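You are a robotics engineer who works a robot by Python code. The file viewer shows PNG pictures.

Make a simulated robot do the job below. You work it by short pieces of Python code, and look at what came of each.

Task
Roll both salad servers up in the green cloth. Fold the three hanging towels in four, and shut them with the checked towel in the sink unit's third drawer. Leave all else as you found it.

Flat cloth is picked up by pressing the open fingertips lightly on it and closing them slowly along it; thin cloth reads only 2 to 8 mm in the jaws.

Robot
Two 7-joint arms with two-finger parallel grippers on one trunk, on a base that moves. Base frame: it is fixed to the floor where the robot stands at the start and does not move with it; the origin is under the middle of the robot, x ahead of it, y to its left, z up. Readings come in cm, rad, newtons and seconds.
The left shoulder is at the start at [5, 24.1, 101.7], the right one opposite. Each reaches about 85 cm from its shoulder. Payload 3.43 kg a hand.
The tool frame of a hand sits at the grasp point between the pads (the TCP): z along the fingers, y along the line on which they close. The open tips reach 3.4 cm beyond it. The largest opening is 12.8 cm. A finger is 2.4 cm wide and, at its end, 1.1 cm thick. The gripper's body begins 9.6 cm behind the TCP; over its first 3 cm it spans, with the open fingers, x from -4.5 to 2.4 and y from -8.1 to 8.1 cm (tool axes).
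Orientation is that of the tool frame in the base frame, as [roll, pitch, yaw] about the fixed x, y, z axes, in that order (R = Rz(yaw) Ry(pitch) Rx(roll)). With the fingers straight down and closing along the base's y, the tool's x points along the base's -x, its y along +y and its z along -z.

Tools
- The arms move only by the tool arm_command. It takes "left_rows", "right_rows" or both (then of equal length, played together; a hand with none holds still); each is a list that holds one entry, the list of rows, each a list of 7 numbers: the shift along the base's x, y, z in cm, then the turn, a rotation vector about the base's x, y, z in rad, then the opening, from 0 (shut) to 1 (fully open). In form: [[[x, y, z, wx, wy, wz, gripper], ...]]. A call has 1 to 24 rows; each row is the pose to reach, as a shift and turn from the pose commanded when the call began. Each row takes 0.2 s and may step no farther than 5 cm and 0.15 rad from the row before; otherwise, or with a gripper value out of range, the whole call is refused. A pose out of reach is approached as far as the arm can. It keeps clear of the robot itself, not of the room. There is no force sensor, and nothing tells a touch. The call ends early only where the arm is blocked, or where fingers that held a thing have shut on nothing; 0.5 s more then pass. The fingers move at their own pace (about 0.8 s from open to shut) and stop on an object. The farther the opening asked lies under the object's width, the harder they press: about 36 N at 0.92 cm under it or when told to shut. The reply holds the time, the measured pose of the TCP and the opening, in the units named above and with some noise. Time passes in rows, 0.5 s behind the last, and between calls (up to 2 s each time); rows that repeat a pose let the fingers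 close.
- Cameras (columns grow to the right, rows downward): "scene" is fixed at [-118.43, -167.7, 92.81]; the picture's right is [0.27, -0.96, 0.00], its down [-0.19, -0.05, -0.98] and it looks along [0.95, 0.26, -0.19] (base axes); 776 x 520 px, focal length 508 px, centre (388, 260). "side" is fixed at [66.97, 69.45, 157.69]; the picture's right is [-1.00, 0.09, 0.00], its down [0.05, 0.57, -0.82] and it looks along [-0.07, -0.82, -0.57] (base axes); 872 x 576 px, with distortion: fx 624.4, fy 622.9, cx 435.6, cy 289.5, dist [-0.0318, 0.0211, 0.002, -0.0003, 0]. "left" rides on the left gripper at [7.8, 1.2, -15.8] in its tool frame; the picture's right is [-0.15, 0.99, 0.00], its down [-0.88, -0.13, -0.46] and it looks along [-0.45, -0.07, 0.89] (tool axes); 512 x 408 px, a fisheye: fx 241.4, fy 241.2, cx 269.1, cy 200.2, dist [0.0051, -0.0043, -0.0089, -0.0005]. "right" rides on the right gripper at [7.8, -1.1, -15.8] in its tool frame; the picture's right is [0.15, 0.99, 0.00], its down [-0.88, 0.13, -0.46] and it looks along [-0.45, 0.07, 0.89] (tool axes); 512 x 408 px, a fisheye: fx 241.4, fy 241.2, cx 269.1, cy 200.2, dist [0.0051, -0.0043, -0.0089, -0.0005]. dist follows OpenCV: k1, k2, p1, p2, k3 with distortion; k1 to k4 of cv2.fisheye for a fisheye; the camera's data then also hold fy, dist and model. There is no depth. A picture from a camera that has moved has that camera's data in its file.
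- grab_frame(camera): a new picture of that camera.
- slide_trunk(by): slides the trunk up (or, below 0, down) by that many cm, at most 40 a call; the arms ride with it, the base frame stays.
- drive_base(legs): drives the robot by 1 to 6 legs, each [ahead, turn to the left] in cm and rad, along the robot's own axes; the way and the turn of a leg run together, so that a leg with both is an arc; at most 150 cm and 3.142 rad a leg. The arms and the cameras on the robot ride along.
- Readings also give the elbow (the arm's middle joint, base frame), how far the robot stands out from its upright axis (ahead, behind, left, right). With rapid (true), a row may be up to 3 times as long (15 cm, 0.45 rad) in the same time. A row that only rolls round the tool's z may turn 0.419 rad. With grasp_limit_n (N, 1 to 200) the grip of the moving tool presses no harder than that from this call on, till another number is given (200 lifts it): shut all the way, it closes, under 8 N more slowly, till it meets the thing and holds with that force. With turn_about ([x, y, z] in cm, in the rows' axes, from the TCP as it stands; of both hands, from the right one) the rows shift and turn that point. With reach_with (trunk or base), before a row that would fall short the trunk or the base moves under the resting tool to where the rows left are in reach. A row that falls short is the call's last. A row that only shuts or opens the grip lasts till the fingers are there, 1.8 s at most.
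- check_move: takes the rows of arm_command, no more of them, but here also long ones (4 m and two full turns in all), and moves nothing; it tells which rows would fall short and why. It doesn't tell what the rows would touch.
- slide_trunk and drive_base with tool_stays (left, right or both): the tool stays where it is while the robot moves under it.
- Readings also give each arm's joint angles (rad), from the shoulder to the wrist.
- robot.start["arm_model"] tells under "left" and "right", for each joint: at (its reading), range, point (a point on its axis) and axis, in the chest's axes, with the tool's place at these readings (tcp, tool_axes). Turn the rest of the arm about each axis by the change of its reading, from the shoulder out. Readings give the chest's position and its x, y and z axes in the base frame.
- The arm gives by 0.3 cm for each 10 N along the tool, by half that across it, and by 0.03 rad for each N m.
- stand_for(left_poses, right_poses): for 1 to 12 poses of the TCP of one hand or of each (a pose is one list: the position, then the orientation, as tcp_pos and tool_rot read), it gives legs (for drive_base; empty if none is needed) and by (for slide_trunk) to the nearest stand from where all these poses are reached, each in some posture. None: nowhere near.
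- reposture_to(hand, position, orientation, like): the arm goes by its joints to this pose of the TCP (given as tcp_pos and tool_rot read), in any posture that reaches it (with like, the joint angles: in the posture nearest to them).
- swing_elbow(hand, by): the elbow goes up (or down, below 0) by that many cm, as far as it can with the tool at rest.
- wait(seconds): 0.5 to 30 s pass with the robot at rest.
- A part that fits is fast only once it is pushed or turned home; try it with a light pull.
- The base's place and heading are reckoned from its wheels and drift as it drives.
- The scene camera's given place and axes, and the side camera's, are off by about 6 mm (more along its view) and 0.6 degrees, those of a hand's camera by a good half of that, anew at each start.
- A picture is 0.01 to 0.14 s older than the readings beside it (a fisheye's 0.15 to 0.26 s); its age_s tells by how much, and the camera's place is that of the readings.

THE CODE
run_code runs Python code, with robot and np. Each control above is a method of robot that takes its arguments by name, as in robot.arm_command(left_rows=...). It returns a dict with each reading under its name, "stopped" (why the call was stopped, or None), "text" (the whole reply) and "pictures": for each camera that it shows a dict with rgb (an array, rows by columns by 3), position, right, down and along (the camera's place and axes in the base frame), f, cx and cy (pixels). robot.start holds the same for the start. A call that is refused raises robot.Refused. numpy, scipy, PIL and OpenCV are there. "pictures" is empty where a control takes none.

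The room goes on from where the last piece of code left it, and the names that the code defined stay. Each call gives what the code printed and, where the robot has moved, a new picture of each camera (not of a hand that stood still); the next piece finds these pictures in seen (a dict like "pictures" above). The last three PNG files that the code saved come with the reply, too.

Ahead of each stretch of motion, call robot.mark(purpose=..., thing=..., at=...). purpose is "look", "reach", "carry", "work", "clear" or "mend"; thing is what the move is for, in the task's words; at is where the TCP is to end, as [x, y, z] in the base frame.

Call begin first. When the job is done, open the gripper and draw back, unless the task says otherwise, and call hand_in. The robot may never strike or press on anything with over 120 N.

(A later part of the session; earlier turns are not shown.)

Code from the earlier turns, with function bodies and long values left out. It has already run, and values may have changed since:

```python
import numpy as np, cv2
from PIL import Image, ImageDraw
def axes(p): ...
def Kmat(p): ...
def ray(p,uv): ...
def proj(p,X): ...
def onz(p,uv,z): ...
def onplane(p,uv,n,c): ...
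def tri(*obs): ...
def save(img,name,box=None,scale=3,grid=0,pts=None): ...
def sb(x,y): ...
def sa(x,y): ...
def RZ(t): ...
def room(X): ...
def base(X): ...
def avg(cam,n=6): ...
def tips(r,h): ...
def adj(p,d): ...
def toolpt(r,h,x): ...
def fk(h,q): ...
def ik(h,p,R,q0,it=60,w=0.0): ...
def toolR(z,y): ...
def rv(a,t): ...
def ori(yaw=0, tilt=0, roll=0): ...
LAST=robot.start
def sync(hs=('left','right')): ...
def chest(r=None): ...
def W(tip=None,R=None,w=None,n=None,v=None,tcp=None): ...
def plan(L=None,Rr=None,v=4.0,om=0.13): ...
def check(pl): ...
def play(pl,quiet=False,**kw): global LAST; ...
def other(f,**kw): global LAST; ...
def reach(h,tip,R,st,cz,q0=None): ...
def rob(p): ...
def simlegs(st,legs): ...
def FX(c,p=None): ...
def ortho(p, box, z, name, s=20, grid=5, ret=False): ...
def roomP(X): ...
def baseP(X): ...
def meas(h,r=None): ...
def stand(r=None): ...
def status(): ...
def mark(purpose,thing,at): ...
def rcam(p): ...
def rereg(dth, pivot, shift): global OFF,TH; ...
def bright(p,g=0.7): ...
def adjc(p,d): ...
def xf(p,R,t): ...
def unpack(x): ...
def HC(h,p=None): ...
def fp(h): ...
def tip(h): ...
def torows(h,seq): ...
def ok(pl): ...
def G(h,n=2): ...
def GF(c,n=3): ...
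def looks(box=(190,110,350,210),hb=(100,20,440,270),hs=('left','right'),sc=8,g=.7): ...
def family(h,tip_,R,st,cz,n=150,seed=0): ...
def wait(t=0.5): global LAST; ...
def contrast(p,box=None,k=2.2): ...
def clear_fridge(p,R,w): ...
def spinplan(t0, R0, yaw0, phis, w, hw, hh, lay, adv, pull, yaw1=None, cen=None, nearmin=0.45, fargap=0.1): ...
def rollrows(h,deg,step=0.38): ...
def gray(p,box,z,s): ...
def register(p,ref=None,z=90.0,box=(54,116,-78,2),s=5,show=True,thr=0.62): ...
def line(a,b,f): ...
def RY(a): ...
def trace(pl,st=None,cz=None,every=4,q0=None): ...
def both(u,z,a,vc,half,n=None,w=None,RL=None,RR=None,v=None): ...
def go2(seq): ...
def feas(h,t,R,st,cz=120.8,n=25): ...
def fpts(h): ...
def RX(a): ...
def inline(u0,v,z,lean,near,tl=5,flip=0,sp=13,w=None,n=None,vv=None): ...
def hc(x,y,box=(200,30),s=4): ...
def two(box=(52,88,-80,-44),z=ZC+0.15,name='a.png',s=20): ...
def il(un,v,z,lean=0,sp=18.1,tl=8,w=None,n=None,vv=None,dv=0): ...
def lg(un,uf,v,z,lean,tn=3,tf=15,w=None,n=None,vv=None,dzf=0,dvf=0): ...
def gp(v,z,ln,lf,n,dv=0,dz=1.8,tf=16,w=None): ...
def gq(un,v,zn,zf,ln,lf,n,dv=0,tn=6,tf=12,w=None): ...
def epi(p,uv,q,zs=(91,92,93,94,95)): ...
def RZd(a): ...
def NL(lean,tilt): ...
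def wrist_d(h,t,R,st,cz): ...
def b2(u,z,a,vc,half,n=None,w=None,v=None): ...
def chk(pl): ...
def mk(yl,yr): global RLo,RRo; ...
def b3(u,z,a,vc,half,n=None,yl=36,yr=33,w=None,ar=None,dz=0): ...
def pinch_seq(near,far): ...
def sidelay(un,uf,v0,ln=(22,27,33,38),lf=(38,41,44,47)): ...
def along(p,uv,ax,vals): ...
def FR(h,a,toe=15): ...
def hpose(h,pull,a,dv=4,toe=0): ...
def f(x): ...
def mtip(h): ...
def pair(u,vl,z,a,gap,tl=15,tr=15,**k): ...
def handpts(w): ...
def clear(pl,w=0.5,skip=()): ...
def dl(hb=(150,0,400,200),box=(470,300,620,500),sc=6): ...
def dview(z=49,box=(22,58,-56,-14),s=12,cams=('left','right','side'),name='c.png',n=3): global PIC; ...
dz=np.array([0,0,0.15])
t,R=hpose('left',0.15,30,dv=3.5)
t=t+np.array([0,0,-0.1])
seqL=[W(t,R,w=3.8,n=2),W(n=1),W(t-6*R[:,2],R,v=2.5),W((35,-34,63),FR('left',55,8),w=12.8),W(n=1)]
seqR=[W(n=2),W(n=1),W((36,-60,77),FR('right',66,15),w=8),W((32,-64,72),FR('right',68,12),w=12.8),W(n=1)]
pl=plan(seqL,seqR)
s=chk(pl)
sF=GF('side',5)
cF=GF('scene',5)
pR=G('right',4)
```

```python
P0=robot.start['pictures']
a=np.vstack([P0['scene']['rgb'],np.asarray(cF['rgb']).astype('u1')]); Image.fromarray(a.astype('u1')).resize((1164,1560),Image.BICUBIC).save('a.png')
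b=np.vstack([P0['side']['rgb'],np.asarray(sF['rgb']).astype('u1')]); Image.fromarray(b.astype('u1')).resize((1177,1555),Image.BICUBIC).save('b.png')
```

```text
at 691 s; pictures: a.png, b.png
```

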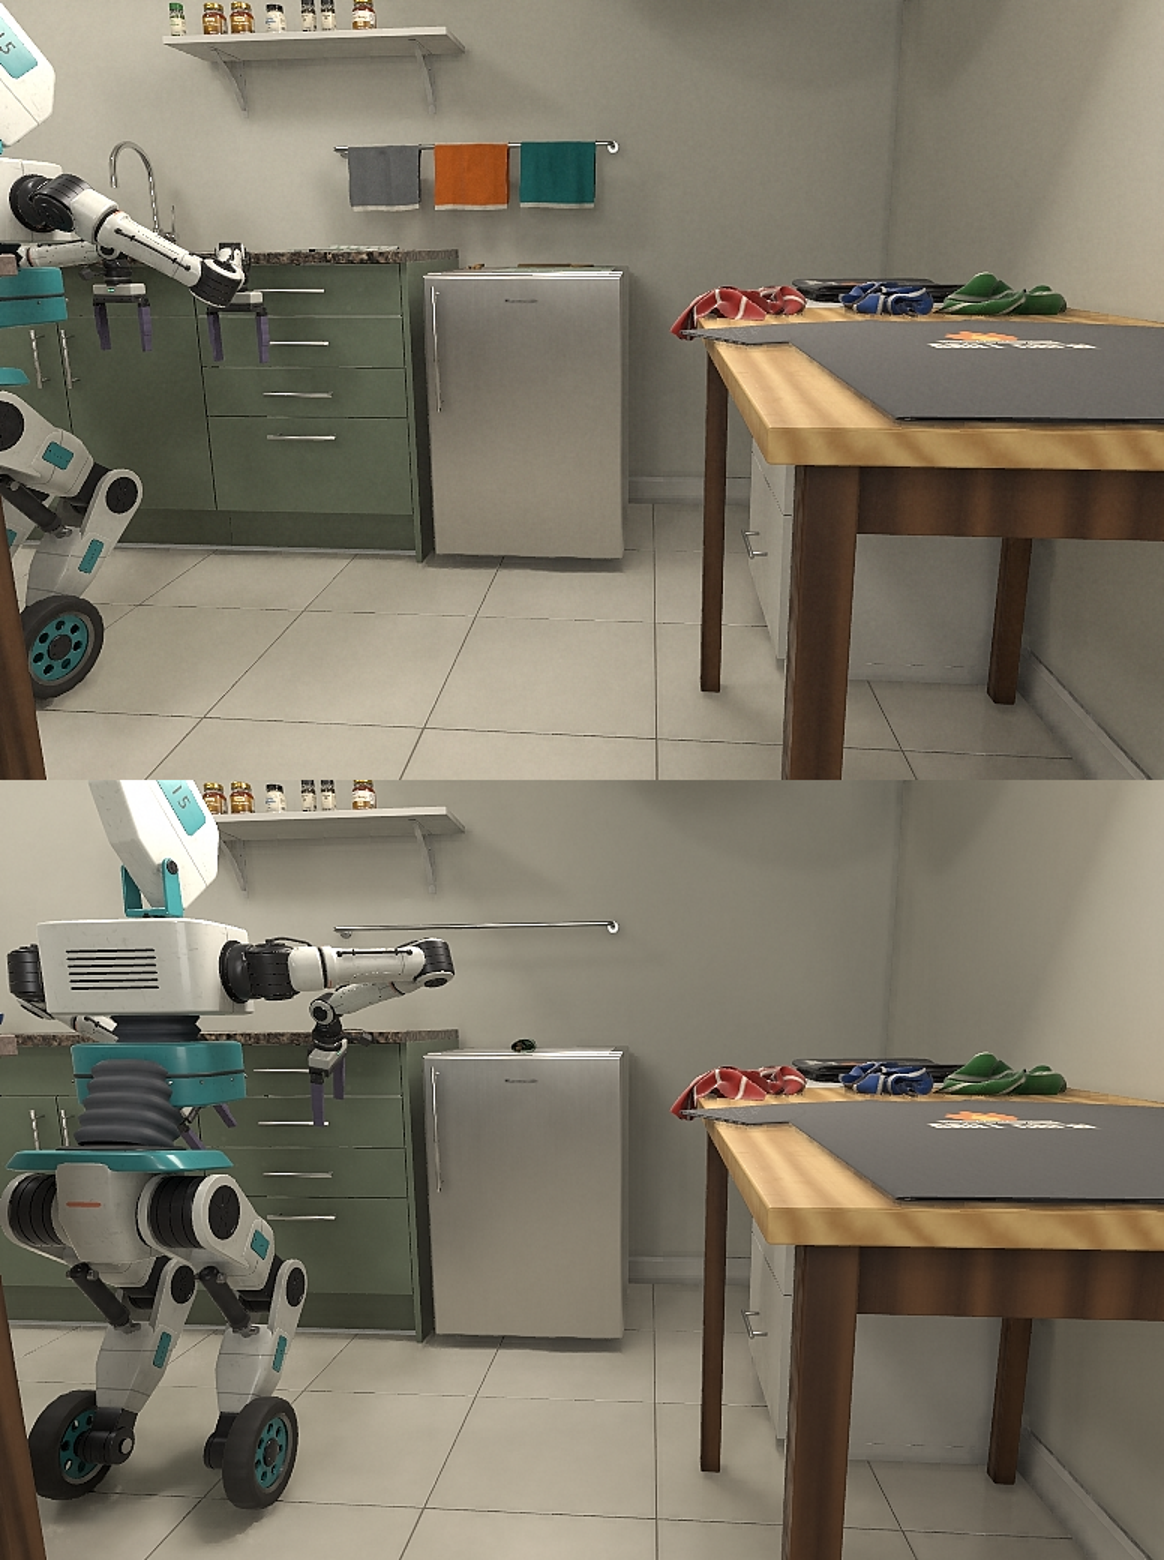

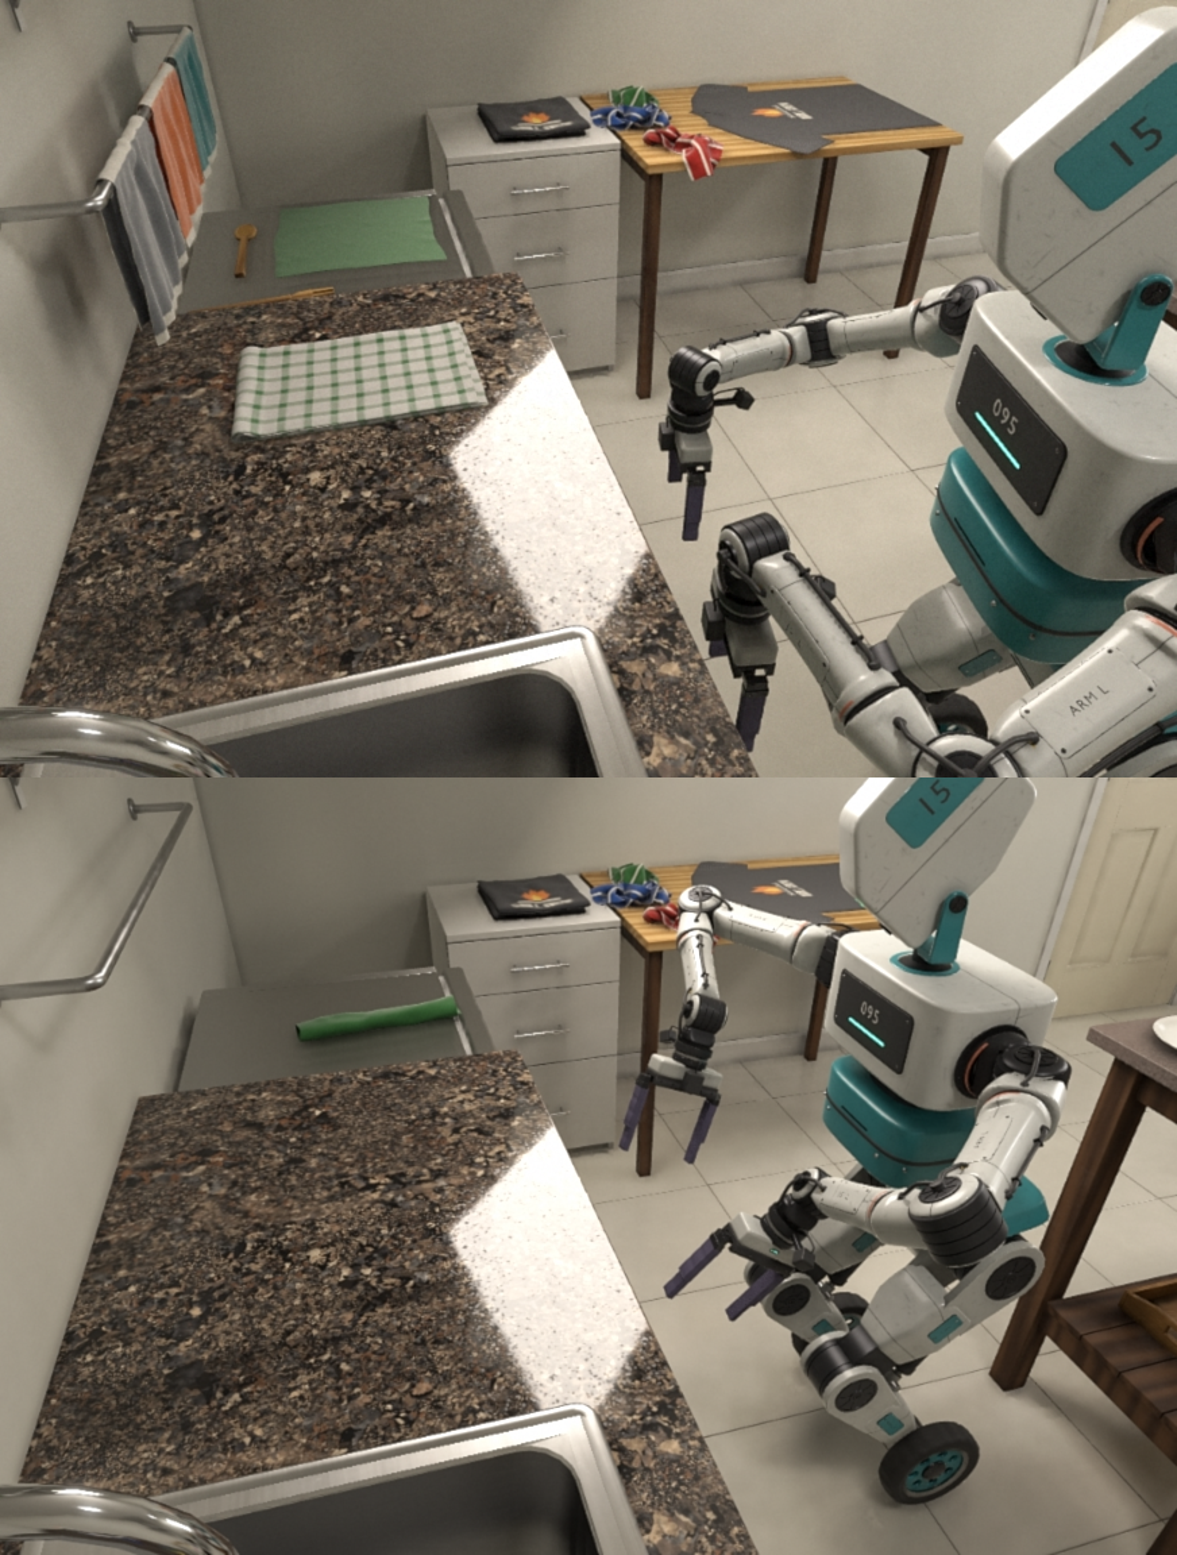

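Request:
hand_in()

```text
Handed in.
```

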